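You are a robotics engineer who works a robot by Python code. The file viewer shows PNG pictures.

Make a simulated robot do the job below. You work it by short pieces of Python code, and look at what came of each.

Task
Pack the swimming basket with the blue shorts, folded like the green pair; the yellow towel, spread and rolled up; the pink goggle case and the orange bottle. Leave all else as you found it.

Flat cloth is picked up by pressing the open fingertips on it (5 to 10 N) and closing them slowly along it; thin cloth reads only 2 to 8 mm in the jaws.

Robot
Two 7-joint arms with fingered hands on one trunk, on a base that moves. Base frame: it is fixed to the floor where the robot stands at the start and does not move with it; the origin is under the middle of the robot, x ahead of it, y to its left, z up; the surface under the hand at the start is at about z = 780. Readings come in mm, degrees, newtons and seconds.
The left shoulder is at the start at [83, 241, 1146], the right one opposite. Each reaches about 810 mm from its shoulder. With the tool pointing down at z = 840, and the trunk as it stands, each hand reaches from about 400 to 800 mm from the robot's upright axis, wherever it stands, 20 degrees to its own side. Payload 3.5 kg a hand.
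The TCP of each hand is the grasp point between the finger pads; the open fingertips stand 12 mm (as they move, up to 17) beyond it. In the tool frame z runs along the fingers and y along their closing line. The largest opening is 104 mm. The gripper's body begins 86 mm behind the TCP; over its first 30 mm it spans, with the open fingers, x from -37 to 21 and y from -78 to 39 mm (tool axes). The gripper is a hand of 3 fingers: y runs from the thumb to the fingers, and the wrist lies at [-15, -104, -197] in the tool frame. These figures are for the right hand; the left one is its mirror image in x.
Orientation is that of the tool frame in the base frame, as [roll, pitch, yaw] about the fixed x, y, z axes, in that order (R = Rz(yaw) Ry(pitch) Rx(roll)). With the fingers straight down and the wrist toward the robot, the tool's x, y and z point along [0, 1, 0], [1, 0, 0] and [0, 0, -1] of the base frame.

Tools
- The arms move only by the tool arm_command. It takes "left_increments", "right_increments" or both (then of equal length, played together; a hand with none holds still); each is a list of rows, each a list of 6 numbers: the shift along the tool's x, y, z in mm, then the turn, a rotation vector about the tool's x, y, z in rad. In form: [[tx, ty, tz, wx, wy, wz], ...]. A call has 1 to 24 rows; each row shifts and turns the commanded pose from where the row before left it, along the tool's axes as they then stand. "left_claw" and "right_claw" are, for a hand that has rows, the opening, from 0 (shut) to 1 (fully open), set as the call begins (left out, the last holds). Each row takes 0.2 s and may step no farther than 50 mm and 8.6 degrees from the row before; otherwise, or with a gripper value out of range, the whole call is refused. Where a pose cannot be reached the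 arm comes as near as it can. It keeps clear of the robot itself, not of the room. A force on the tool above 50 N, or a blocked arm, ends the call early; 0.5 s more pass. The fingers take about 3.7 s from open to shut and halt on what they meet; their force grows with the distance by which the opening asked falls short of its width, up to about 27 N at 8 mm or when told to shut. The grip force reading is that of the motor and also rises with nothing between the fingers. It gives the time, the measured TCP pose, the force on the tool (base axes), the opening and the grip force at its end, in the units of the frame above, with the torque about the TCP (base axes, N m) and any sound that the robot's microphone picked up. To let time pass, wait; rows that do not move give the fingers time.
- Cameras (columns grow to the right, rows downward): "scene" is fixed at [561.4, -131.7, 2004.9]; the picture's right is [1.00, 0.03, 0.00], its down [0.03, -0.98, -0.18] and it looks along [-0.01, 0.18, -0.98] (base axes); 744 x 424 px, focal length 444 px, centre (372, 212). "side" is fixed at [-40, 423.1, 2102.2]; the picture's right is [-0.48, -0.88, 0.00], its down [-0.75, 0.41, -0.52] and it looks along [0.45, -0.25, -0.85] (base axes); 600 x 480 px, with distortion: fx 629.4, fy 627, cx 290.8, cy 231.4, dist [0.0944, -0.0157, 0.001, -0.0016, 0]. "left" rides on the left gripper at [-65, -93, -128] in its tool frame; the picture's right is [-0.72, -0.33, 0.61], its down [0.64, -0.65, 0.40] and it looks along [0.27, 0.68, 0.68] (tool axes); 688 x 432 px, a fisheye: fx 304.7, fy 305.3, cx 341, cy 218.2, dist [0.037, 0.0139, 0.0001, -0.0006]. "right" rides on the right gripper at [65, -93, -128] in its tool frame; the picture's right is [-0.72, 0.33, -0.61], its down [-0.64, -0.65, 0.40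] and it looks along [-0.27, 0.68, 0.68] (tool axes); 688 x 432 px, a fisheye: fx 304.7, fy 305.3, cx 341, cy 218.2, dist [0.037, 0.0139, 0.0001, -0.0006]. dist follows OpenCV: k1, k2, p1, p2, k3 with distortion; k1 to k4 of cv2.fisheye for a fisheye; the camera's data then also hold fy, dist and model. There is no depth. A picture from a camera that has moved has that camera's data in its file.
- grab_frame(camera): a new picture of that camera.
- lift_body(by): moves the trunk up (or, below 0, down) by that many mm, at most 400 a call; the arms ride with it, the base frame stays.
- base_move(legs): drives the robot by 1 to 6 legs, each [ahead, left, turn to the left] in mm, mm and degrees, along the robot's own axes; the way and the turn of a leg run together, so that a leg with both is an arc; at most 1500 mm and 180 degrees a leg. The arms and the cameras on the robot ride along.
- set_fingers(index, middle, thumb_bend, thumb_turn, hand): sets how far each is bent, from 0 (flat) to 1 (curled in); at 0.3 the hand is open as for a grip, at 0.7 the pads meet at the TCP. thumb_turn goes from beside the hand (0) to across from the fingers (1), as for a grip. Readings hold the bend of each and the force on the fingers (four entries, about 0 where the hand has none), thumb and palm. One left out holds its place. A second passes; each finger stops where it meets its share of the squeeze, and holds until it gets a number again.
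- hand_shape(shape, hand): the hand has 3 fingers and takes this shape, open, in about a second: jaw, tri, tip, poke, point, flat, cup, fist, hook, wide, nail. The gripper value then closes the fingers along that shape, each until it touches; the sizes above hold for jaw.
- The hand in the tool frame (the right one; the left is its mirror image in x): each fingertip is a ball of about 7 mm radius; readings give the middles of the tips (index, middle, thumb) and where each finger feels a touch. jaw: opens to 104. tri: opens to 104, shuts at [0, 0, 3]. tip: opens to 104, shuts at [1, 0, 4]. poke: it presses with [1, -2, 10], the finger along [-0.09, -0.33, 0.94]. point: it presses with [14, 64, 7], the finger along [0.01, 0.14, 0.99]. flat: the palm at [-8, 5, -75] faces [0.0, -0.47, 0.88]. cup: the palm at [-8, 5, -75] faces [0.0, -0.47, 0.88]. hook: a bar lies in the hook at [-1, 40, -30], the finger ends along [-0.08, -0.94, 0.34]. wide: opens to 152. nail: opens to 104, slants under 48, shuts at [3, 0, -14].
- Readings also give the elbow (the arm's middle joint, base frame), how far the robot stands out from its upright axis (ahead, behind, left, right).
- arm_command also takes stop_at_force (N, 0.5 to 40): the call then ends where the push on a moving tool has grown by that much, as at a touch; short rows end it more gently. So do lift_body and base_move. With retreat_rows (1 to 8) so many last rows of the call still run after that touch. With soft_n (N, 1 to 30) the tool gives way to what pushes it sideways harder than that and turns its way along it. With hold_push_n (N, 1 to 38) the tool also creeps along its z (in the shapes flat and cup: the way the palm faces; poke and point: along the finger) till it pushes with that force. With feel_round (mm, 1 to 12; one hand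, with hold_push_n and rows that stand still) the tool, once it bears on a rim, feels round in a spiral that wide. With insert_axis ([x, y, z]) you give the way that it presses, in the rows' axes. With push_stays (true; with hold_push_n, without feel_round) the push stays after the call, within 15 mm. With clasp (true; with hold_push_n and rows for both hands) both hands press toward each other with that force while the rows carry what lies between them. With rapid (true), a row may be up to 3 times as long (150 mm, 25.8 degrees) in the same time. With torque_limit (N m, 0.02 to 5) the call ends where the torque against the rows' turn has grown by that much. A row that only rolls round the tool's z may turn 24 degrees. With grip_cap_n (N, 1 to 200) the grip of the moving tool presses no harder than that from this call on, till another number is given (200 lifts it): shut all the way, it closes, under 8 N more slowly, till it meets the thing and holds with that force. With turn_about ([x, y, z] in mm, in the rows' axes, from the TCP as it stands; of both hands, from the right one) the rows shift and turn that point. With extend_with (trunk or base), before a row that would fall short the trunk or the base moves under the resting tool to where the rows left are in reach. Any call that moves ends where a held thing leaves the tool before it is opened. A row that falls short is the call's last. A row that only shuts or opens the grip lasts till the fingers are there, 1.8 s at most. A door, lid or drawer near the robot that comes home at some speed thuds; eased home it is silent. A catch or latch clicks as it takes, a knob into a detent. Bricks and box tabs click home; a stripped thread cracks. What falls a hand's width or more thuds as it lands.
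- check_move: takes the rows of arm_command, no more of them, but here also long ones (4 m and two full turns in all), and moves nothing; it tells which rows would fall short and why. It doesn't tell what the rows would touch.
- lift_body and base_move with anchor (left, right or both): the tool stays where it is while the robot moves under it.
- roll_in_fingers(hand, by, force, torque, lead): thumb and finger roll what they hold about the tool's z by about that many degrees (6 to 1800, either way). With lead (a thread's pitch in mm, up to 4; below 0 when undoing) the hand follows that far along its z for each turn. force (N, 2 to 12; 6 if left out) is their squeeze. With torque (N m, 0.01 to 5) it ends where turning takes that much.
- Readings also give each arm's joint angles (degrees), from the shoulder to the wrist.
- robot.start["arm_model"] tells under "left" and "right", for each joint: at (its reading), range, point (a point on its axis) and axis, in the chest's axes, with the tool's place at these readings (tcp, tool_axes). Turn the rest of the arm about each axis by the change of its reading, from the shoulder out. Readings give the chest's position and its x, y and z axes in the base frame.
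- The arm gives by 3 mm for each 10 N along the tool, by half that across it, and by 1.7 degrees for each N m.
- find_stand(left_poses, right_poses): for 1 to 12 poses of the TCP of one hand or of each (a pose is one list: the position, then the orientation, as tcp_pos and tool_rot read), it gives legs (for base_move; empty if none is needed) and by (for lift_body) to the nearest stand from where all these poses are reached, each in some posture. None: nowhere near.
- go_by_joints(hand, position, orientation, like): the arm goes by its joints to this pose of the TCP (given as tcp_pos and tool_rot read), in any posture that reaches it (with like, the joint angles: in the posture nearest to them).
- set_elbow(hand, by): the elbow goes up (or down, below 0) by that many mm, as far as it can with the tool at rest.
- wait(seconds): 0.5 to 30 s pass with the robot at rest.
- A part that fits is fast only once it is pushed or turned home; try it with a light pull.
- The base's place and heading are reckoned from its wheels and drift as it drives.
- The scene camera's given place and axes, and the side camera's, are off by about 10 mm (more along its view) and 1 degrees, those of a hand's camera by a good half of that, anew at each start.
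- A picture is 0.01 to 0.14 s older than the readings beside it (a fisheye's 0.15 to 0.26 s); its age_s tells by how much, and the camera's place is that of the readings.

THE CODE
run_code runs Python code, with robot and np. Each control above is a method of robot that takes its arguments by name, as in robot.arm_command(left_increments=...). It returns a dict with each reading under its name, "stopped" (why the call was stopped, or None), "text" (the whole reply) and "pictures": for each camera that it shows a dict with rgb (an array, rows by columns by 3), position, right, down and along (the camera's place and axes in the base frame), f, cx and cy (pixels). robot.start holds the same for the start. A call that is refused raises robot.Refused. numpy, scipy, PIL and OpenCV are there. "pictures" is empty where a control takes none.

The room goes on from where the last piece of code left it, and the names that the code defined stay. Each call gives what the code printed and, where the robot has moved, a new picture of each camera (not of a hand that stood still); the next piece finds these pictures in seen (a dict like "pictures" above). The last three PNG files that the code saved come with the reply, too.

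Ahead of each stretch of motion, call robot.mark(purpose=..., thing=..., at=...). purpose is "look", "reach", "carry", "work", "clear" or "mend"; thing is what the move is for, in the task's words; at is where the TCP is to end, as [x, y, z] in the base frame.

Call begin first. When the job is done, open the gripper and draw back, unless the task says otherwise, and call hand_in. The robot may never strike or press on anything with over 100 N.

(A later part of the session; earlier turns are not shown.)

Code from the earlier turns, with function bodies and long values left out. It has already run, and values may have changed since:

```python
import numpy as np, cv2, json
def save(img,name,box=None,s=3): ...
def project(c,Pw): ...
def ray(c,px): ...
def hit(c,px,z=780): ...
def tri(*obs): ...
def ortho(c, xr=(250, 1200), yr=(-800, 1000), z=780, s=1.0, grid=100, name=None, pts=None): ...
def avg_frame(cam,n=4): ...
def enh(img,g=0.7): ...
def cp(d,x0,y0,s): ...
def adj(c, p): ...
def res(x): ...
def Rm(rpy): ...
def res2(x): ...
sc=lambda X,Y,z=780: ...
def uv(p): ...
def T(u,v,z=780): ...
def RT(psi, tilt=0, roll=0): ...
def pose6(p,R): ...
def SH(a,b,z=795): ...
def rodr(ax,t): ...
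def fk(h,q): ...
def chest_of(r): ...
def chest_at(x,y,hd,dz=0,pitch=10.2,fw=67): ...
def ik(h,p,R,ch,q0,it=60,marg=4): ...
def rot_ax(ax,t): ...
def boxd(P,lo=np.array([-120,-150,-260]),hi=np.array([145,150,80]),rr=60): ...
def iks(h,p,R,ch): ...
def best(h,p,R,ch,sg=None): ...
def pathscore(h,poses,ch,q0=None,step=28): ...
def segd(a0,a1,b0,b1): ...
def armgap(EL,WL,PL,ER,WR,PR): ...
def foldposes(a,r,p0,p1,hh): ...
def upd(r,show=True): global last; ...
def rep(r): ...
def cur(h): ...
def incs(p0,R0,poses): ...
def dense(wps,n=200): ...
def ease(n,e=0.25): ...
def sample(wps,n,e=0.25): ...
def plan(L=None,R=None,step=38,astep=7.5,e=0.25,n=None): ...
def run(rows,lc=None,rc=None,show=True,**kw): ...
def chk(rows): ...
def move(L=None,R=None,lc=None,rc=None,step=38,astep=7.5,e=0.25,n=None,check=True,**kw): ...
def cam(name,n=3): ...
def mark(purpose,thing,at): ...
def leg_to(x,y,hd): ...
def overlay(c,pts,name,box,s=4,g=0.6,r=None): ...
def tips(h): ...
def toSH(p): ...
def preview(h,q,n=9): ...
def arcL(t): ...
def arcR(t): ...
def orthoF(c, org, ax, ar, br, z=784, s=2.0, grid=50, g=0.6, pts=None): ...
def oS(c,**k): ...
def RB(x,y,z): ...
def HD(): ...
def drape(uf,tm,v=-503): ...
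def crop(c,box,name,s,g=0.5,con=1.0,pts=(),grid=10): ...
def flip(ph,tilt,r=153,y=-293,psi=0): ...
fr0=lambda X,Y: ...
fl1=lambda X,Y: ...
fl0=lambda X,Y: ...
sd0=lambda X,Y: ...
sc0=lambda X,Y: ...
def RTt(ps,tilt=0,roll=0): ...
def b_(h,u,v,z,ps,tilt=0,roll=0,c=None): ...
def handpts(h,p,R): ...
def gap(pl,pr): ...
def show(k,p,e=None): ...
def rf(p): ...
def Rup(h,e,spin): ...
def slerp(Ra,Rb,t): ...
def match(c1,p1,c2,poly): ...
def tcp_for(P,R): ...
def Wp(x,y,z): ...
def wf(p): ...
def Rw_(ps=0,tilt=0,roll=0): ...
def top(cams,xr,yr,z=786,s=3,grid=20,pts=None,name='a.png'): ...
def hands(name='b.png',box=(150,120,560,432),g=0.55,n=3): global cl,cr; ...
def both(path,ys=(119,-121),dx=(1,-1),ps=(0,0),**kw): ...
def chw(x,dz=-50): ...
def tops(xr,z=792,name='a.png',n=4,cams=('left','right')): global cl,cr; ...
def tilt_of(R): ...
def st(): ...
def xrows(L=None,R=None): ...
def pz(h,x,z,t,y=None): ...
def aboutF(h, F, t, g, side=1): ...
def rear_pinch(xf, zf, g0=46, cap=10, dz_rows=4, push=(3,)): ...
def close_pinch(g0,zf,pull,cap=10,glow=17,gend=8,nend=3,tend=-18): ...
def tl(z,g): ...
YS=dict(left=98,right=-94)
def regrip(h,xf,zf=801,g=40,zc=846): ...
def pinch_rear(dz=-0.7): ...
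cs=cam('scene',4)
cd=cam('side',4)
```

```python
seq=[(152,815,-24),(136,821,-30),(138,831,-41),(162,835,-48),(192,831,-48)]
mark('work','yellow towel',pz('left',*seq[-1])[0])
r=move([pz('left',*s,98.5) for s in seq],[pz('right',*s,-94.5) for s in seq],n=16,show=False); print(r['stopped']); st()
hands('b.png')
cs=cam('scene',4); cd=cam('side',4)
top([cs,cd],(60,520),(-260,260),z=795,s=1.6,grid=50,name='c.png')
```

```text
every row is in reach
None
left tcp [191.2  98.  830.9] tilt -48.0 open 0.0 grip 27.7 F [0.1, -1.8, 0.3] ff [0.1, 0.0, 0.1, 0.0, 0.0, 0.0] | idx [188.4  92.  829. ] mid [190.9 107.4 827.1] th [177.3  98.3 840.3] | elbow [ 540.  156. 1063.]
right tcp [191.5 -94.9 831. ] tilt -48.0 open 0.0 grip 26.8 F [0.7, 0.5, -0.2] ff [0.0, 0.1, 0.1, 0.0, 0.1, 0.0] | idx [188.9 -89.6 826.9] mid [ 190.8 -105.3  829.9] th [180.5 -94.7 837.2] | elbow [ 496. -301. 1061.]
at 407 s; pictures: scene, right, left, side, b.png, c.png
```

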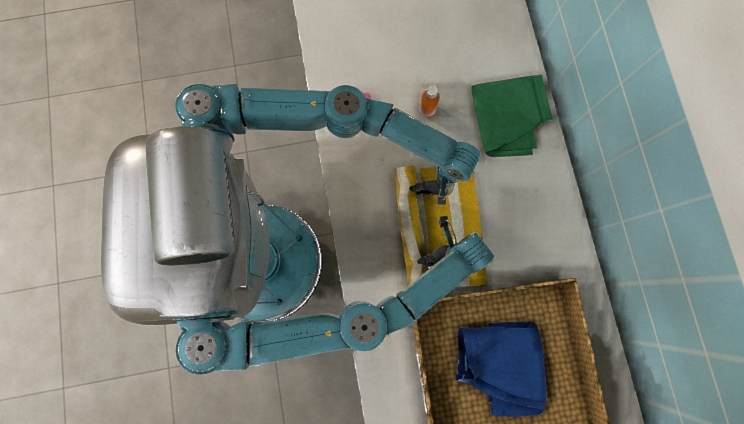

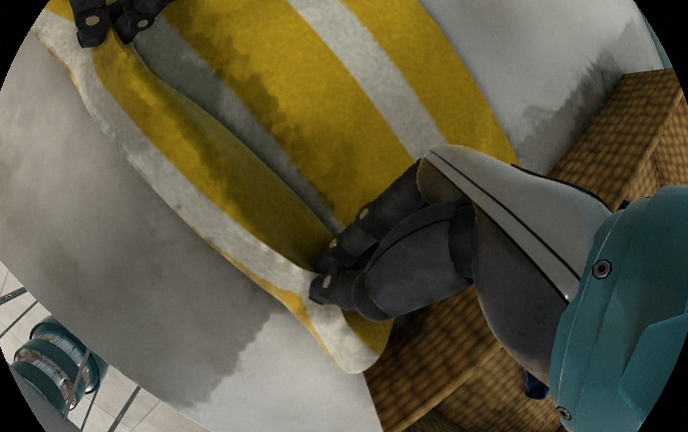

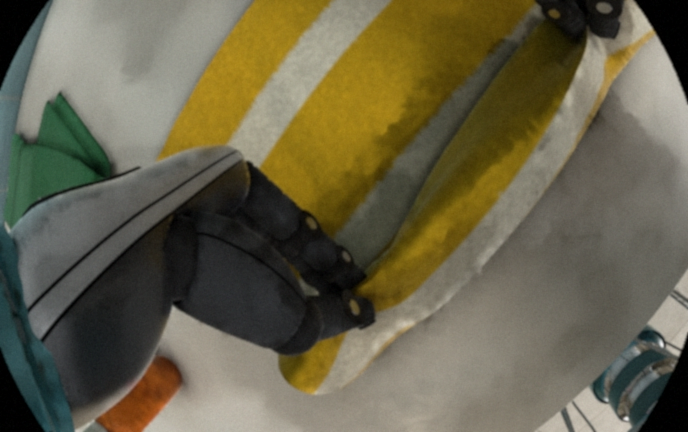

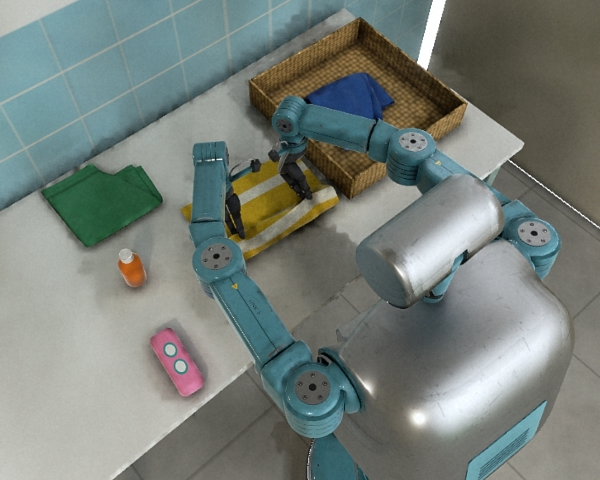

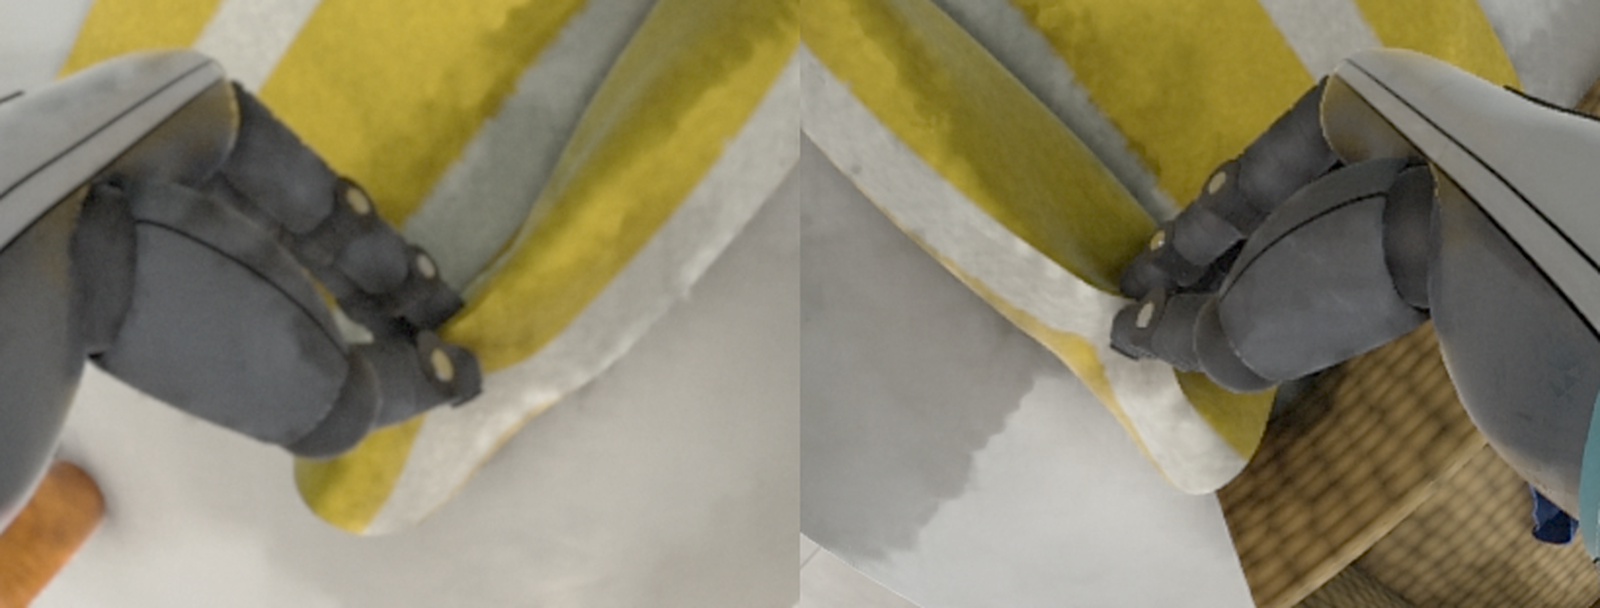

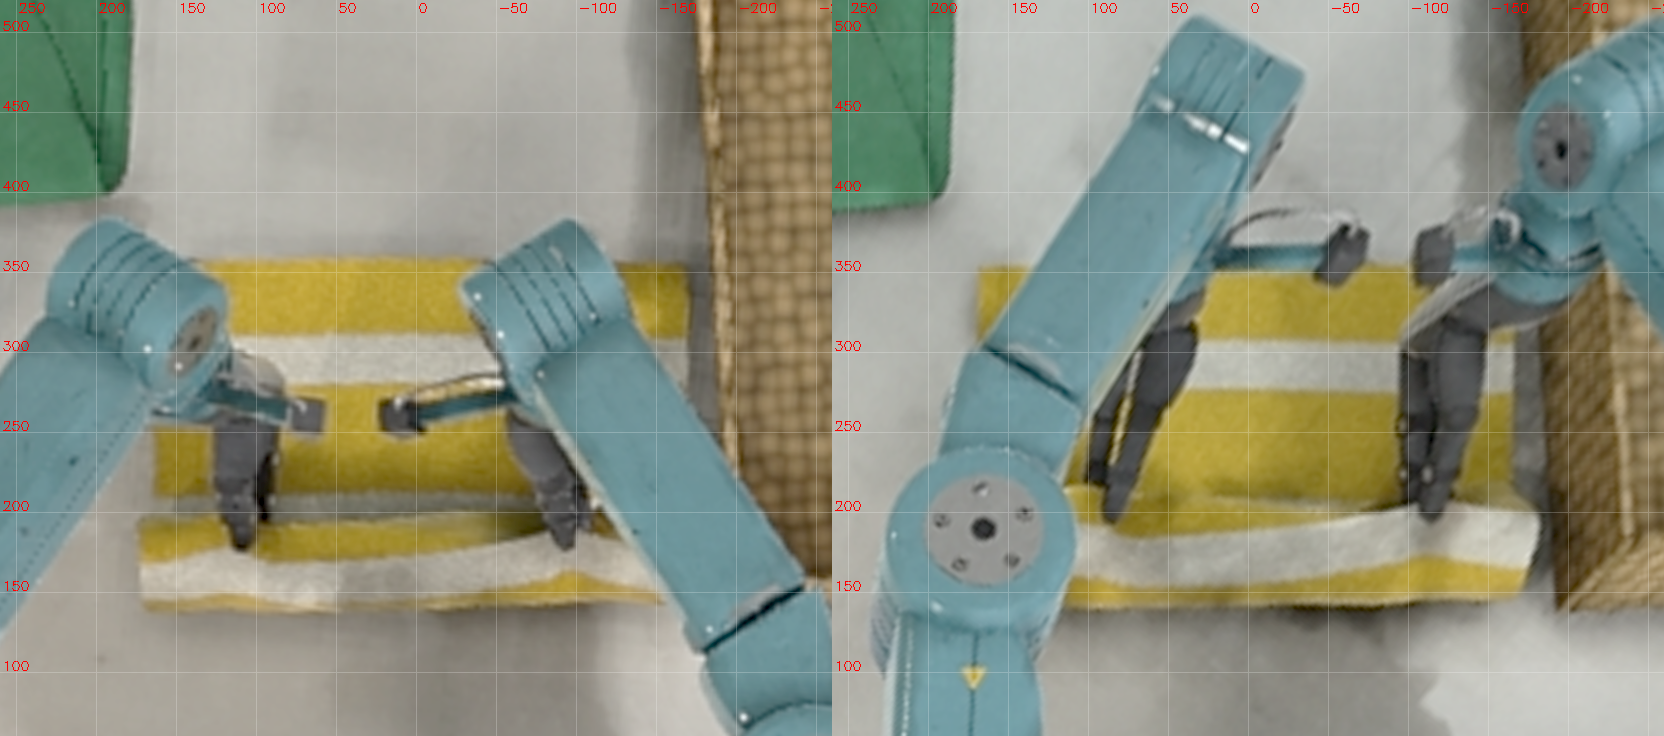

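```python
sl=[(220,825,-45),(238,814,-38)]; sr=[(213,825,-45),(229,814,-38)]
mark('work','yellow towel',pz('left',*sl[-1])[0])
r=move([pz('left',*s,98.5) for s in sl],[pz('right',*s,-95) for s in sr],n=8,show=False); print(r['stopped']); st()
hands('b.png')
cs=cam('scene',4); cd=cam('side',4)
top([cs,cd],(60,420),(-260,260),z=800,s=1.6,grid=50,name='c.png')
```

```text
left hand would fall short: row 4 (row 4: the arm is stretched; short by 5.0 mm and 0.0 degrees; another posture of the arm reaches the last pose; with extend_with the robot looks for a place from which the rows are in reach)
NOT MOVED
Traceback (most recent call last):
  File "code162", line 3, in <module>
    r=move([pz('left',*s,98.5) for s in sl],[pz('right',*s,-95) for s in sr],n=8,show=False); print(r['stopped']); st()
                                                                                                    ~^^^^^^^^^^^
TypeError: 'NoneType' object is not subscriptable
at 407 s; pictures: scene, side
```

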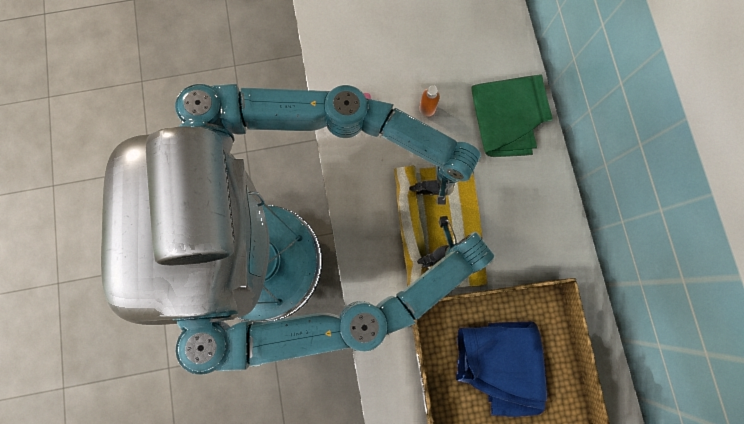

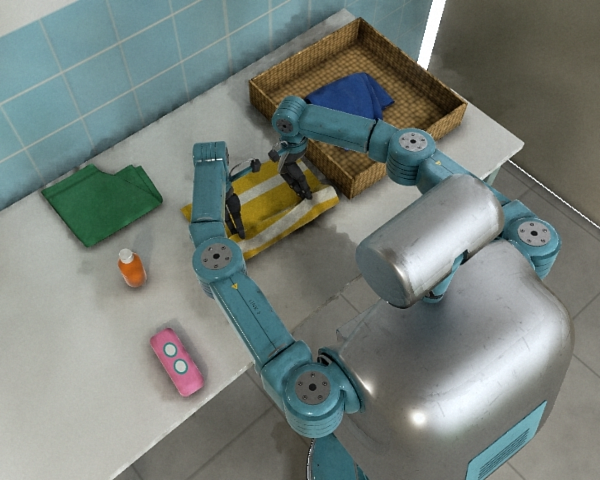

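```python
sl=[(218,825,-41),(237,814,-35)]; sr=[(212,825,-44),(229,814,-38)]
mark('work','yellow towel',pz('left',*sl[-1])[0])
r=move([pz('left',*s,98.5) for s in sl],[pz('right',*s,-95) for s in sr],n=8,show=False)
if r:
    print(r['stopped']); st()
    hands('b.png')
    cs=cam('scene',4); cd=cam('side',4)
    top([cs,cd],(60,420),(-260,260),z=800,s=1.6,grid=50,name='c.png')
```

```text
every row is in reach
None
left tcp [237.8  98.5 813.2] tilt -35.0 open 0.0 grip 27.2 F [-0.3, -2.5, 0.0] ff [0.1, 0.0, 0.0, 0.0, 0.1, 0.0] | idx [236.   92.5 808.8] mid [238.4 107.9 809.2] th [223.2  99.9 818.8] | elbow [ 541.  165. 1059.]
right tcp [229.2 -95.  814.4] tilt -38.3 open 0.0 grip 27.0 F [1.7, 0.8, 0.2] ff [0.0, 0.0, 0.0, 0.0, 0.0, 0.0] | idx [227.2 -89.6 810. ] mid [ 228.7 -105.4  813.1] th [217.3 -94.9 818.7] | elbow [ 496. -300. 1058.]
at 409 s; pictures: scene, right, left, side, b.png, c.png
```

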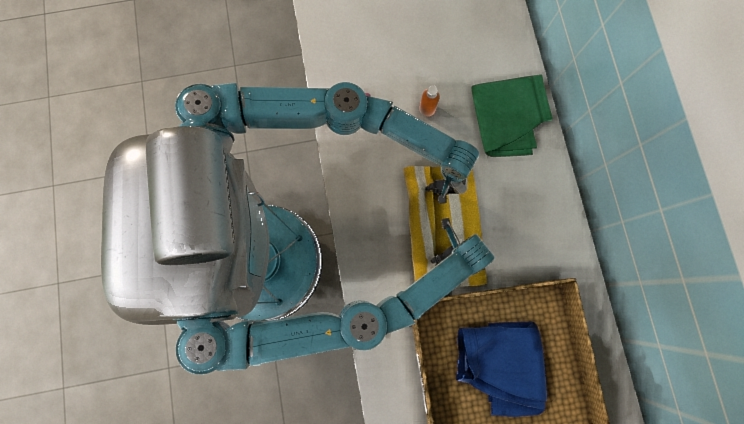

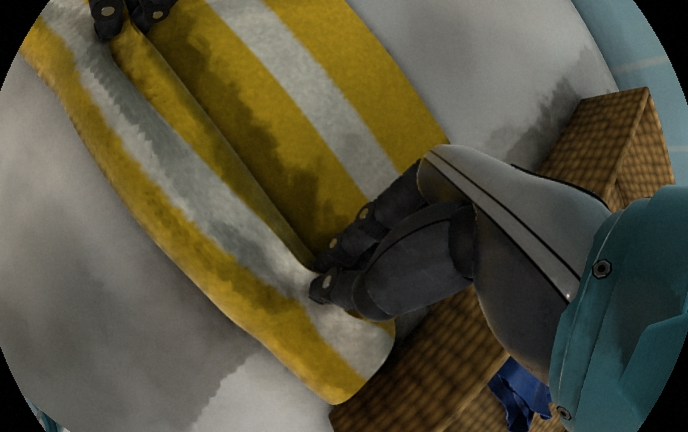

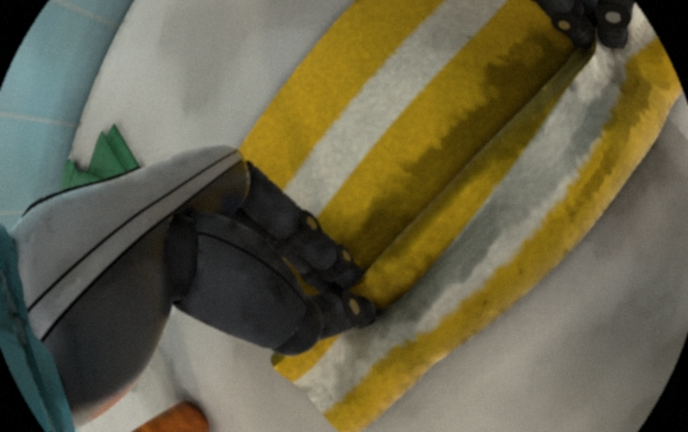

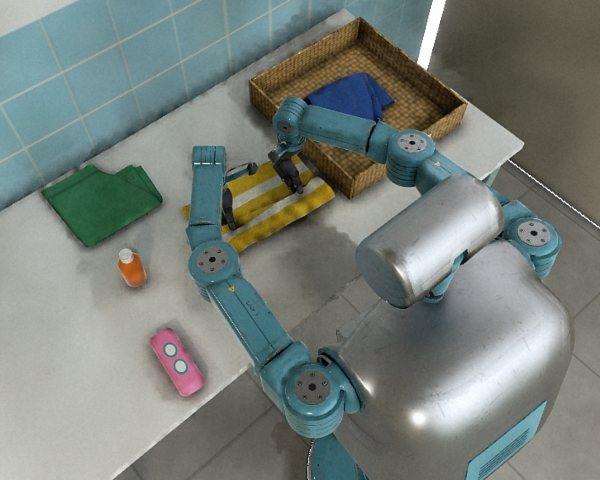

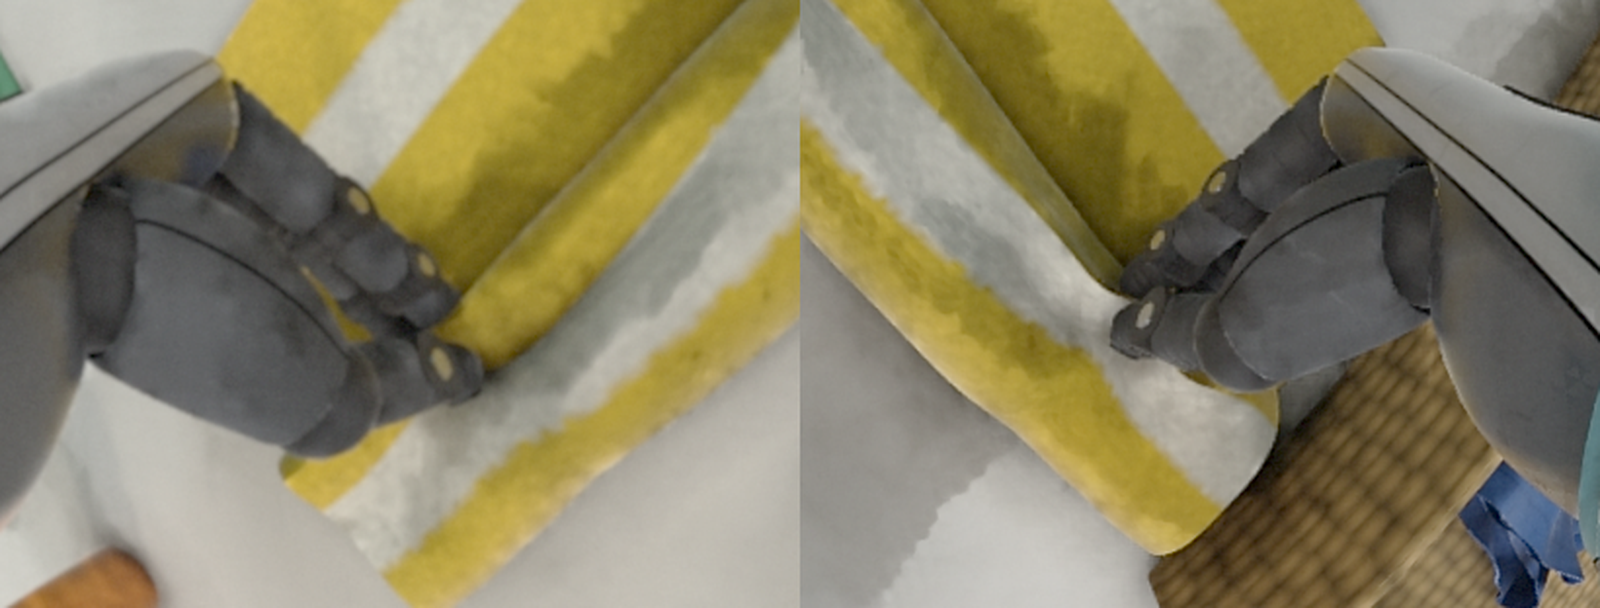

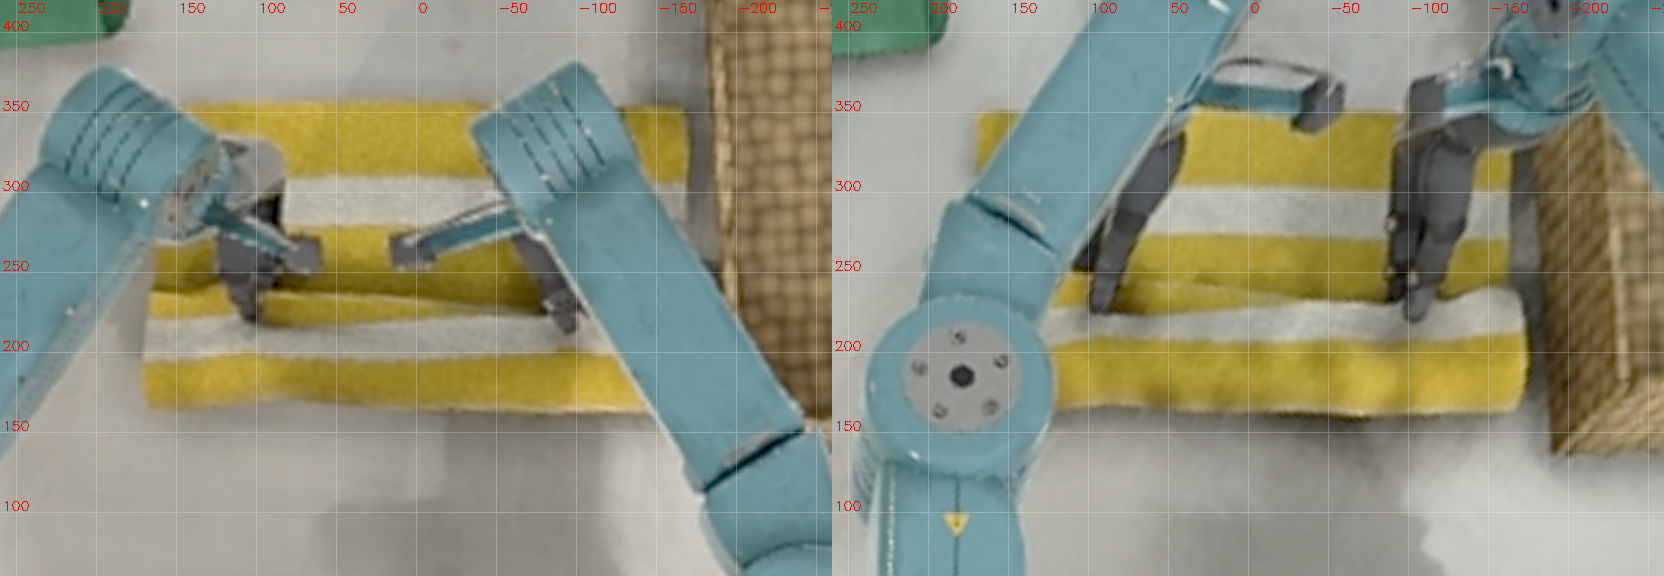

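```python
regrip('right',195,807,zc=849)
hands('b.png')
cs=cam('scene',4); cd=cam('side',4)
top([cs,cd],(60,420),(-260,260),z=800,s=1.6,grid=50,name='c.png')
```

```text
right open 40.1
every row is in reach
None
left tcp [237.1  98.8 813.9] tilt -35.0 open 0.0 grip 27.0 F [-0.1, -1.0, -0.3] ff [0.1, 0.0, 0.1, 0.0, 0.0, 0.0] | idx [235.3  93.7 809.8] mid [237.7 108.1 809.9] th [222.5 100.2 819.5] | elbow [ 542.  167. 1059.]
right tcp [168.5 -93.  805.6] tilt 18.7 open 40.5 grip 0.1 F [-1.1, -0.5, 6.7] ff [0.0, 0.1, 0.1, 0.0, 0.0, 0.0] | idx [195.6 -83.4 811.5] mid [ 197.4 -100.1  810.9] th [143.1 -96.6 794.2] | elbow [ 426. -467. 1022.]
at 414 s; pictures: scene, right, side, b.png, c.png
```

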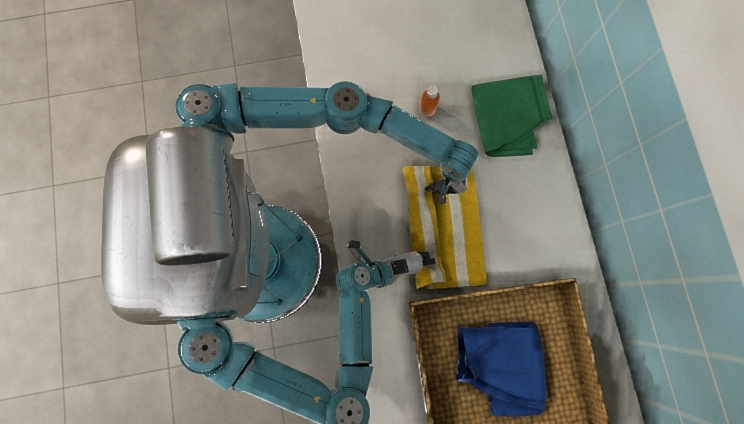

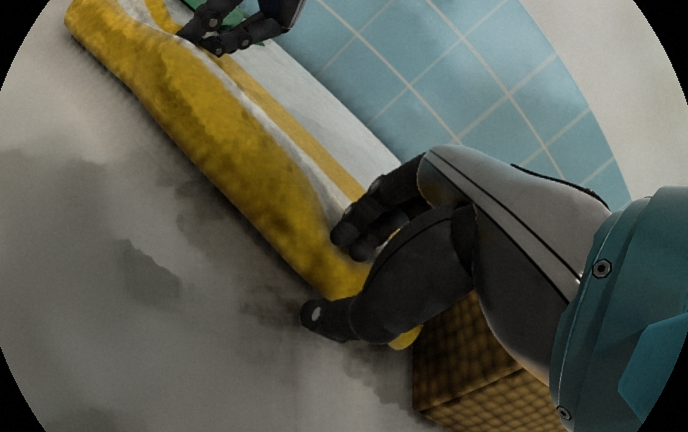

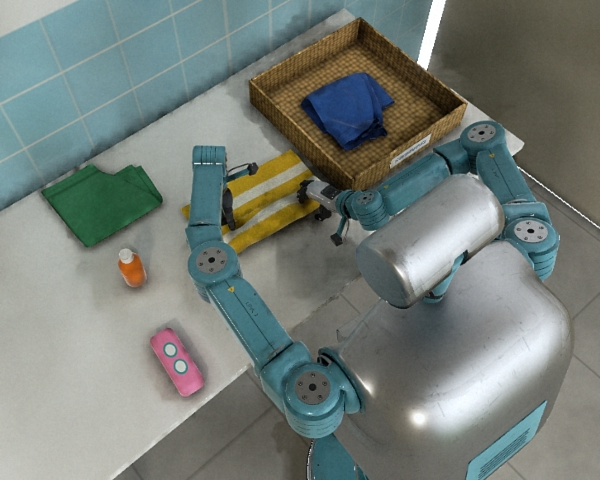

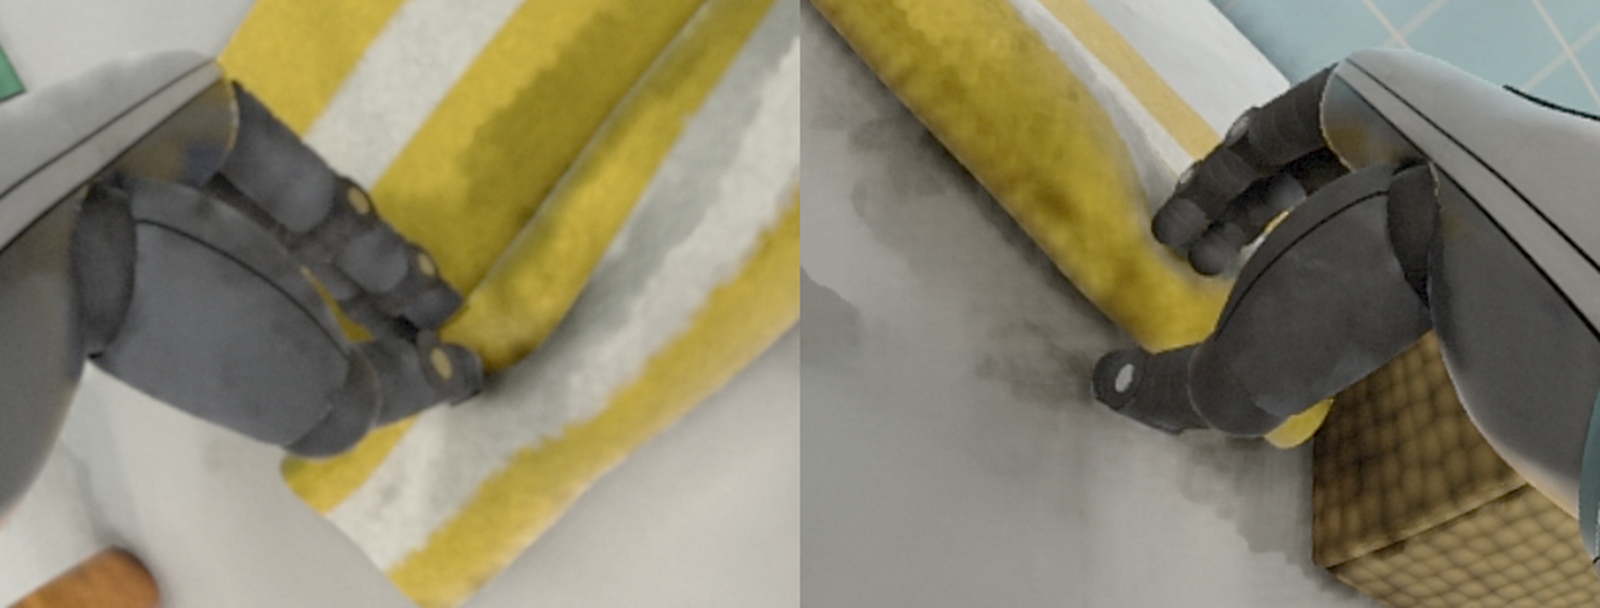

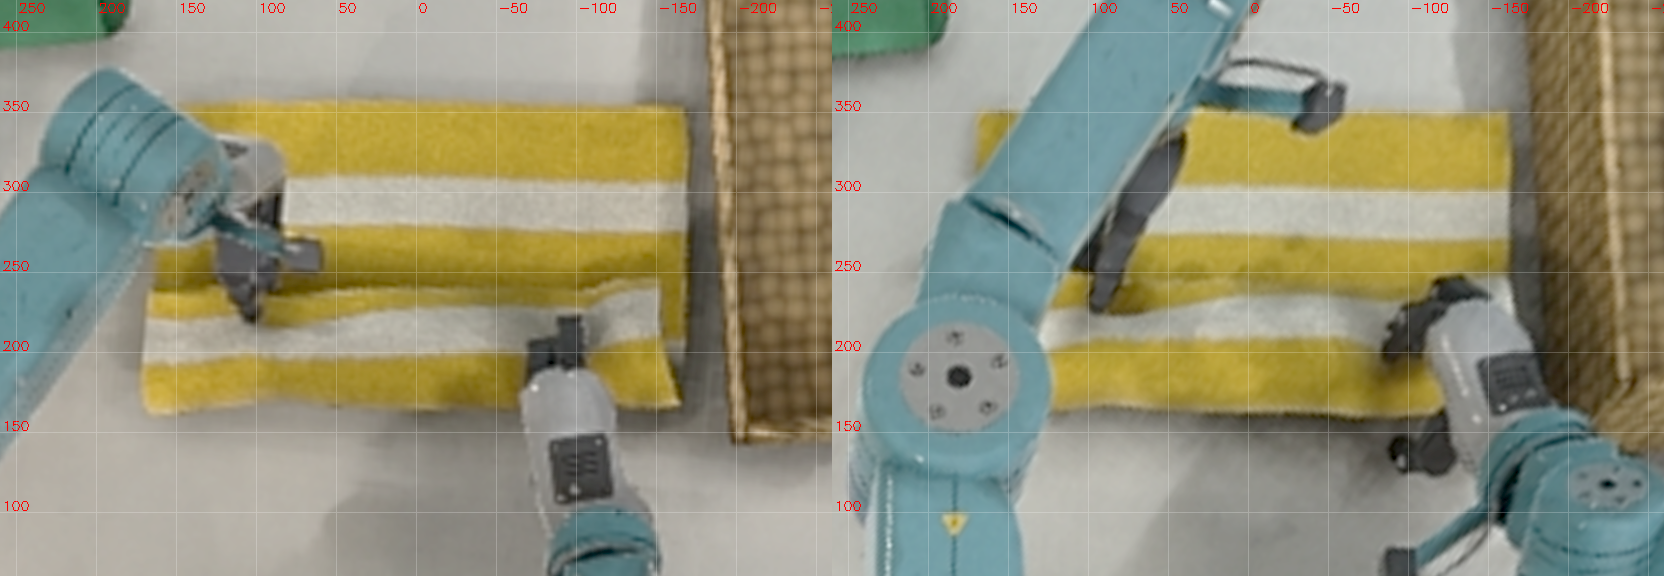

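```python
regrip('left',195,808,zc=849)
hands('b.png')
cs=cam('scene',4); cd=cam('side',4)
top([cs,cd],(60,420),(-260,260),z=800,s=1.6,grid=50,name='c.png')
```

```text
left open 41.3
every row is in reach
None
left tcp [168.   97.8 804. ] tilt 19.2 open 41.5 grip 0.1 F [-0.5, 0.3, 2.7] ff [0.1, 0.1, 0.1, 0.0, 0.1, 0.1] | idx [194.5  88.3 809.7] mid [196.4 105.1 809.6] th [142.9 101.8 792.7] | elbow [ 503.  332. 1025.]
right tcp [168.6 -93.2 805.8] tilt 18.8 open 40.5 grip 0.2 F [-0.3, -1.1, 6.4] ff [0.1, 0.0, 0.1, 0.0, 0.1, 0.0] | idx [194.  -83.4 811.8] mid [197.3 -99.6 810.8] th [143.2 -96.8 794.3] | elbow [ 426. -467. 1022.]
at 419 s; pictures: scene, left, side, b.png, c.png
```

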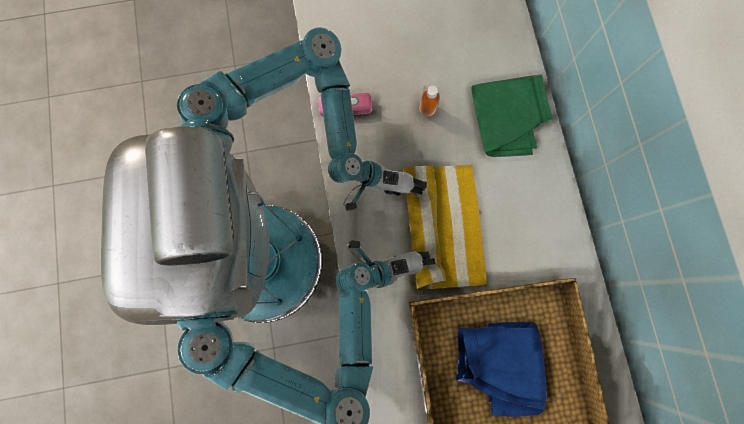

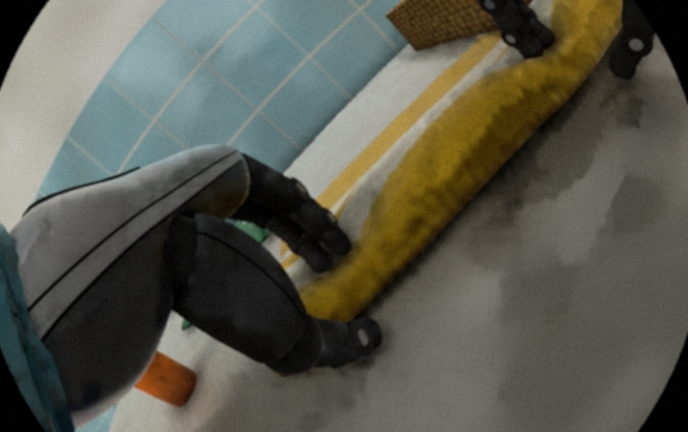

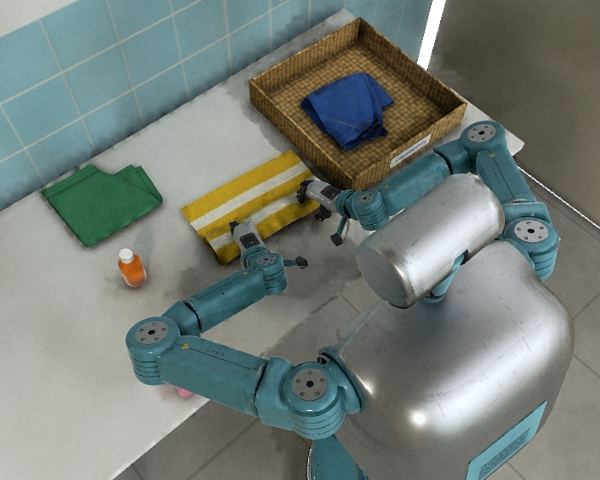

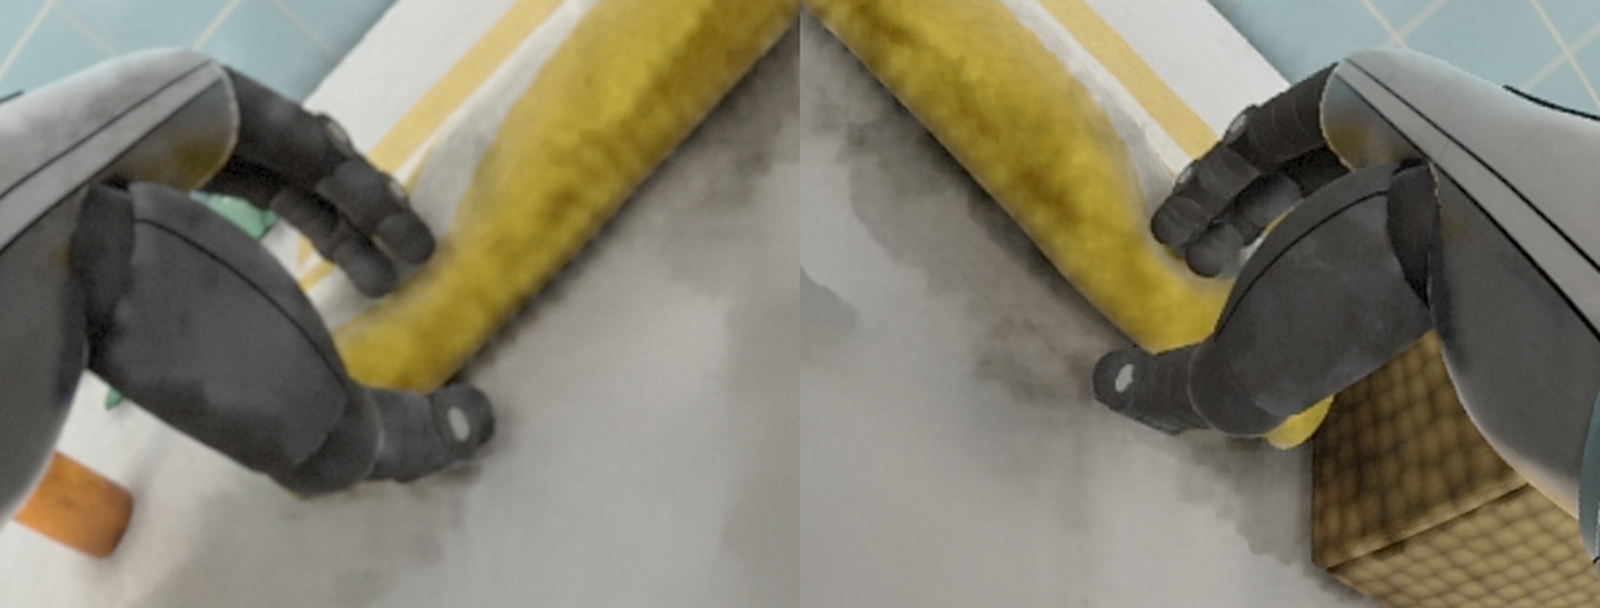

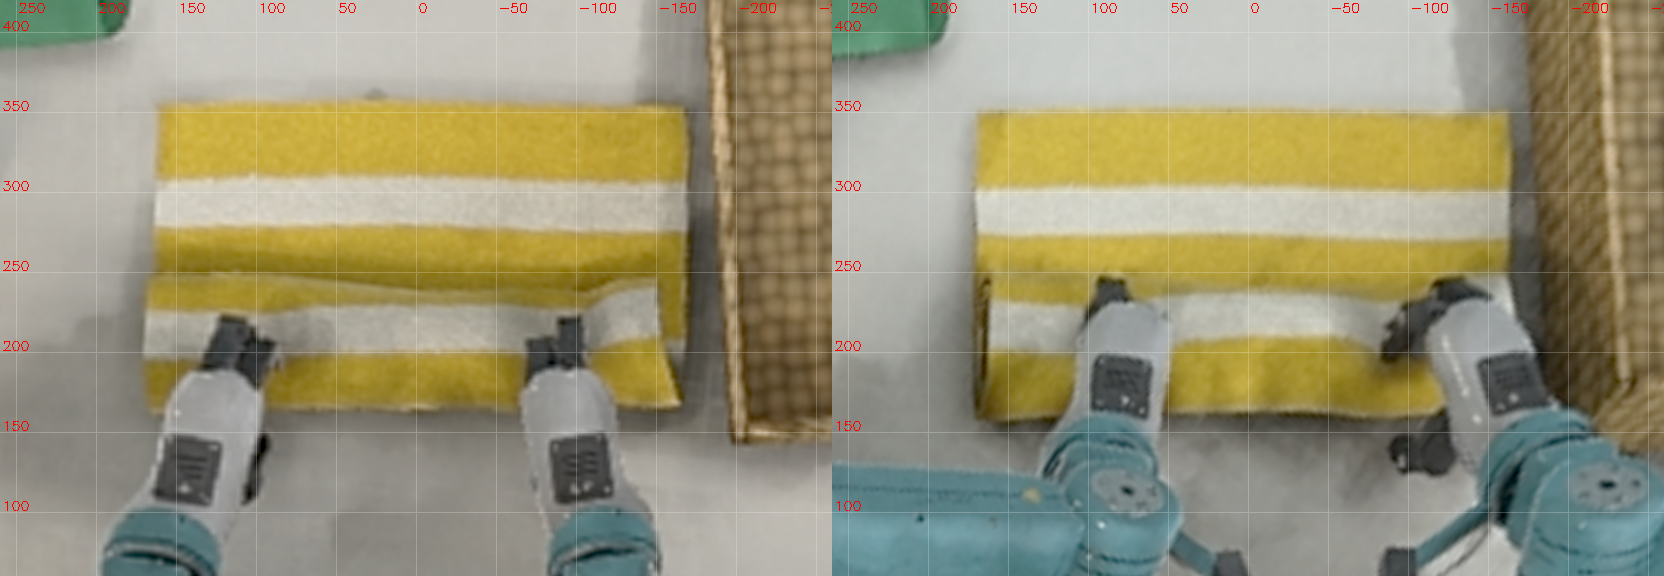

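```python
pinch_rear(-1.2)
hands('b.png')
for h in YS:
    t=tips(h); print(h,np.linalg.norm((t[0]+t[1])/2-t[2]))
```

```text
every row is in reach
stopped in row 13 (left hand): the held thing left the tool; the commanded pose is now the measured one
left tcp [187.4  98.7 815.9] tilt -20.2 open 0.0 grip 27.0 F [0.0, 0.4, 1.3] ff [0.0, 0.0, 0.0, 0.0, 0.0, 0.0] | idx [191.1  91.6 811.2] mid [187.3 109.  817.2] th [187.8  99.2 816.3] | elbow [ 535.  273. 1078.]
right tcp [187.9 -94.3 815.8] tilt -20.5 open 3.2 grip 26.8 F [0.8, 0.2, 2.2] ff [0.0, 0.0, 0.1, 0.0, 0.1, 0.0] | idx [189.8 -87.9 812.6] mid [ 193.5 -103.2  810.3] th [172.9 -94.2 817.8] | elbow [ 469. -413. 1074.]
left 2.7522717889046335
right 19.853337250951142
at 423 s; pictures: scene, right, left, side, b.png
```

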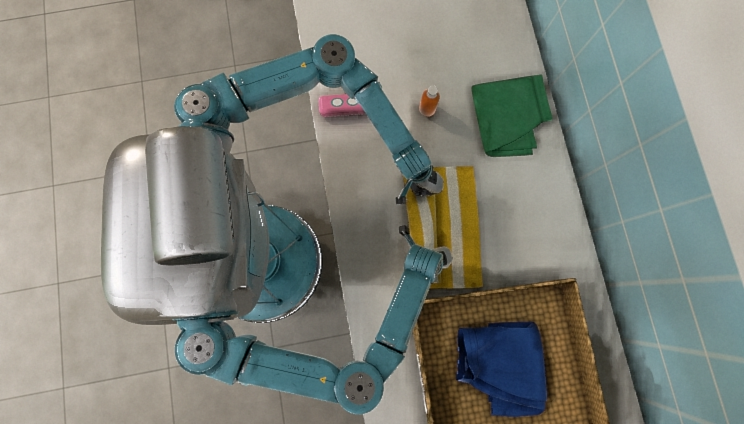

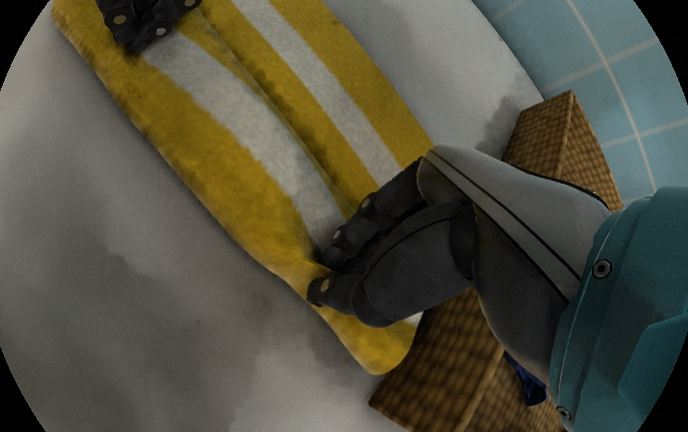

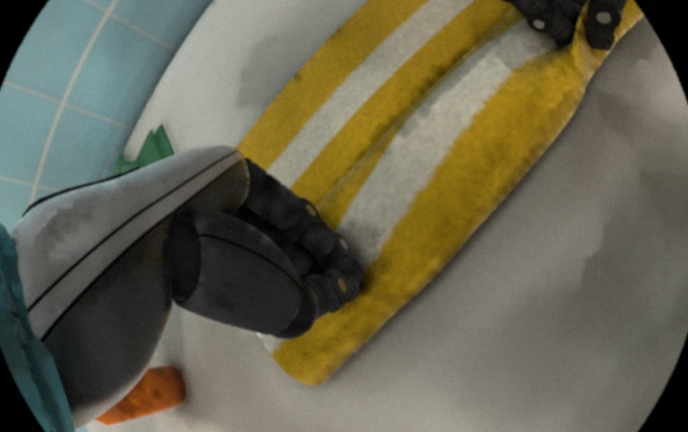

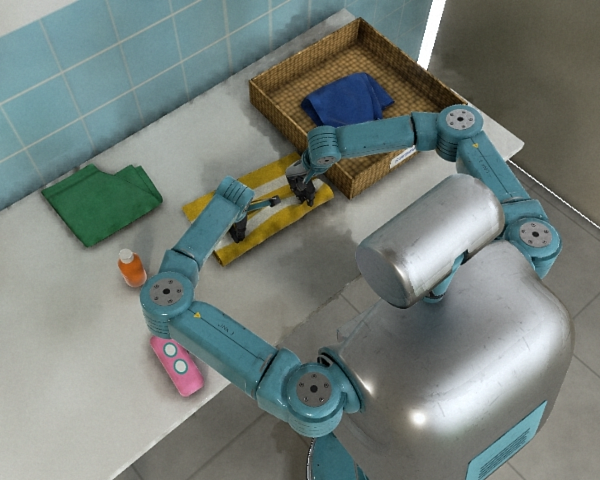

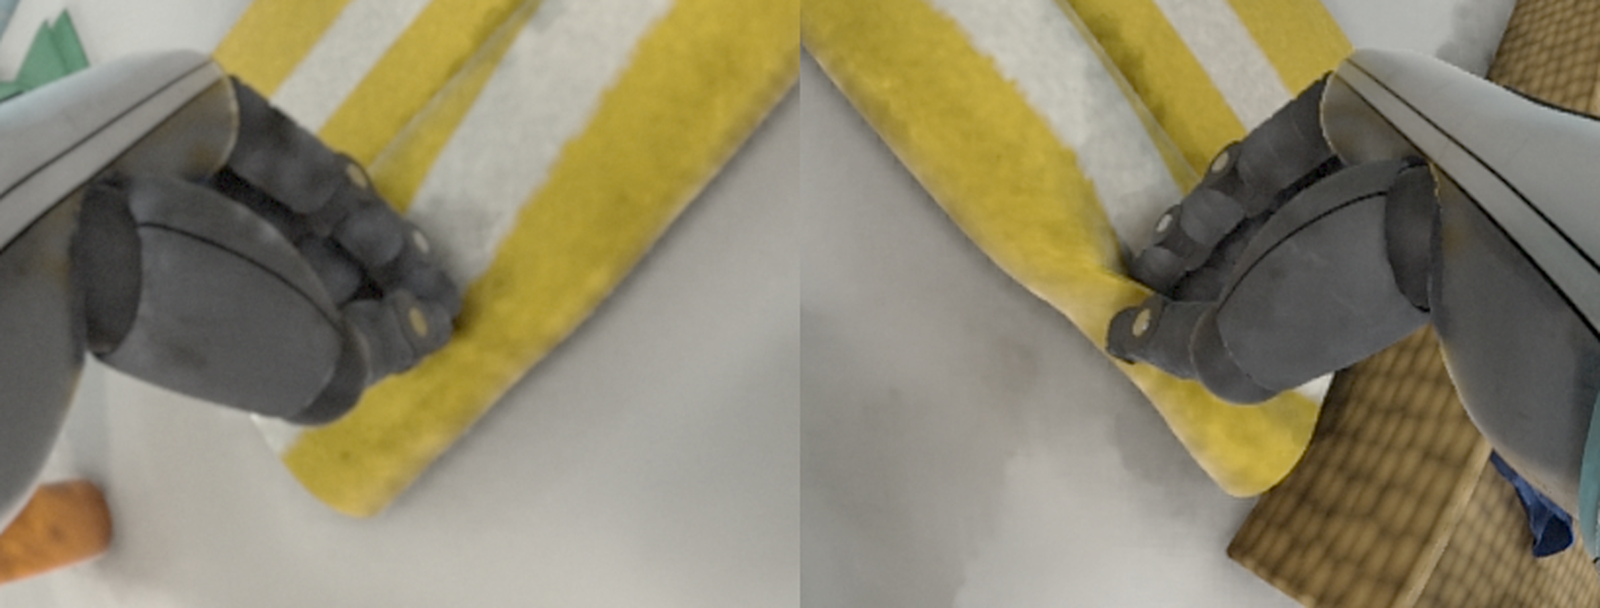

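```python
cs=cam('scene',4); cd=cam('side',4)
top([cs,cd],(100,400),(-260,260),z=800,s=1.6,grid=50,name='c.png')
cl=cam('left',4); cr=cam('right',4)
top([cl,cr],(120,300),((20,200),(-190,200)),z=800,s=3,grid=20,name='a.png',pts=tips('left')+tips('right'))
```

```text
at 423 s; pictures: c.png, a.png
```

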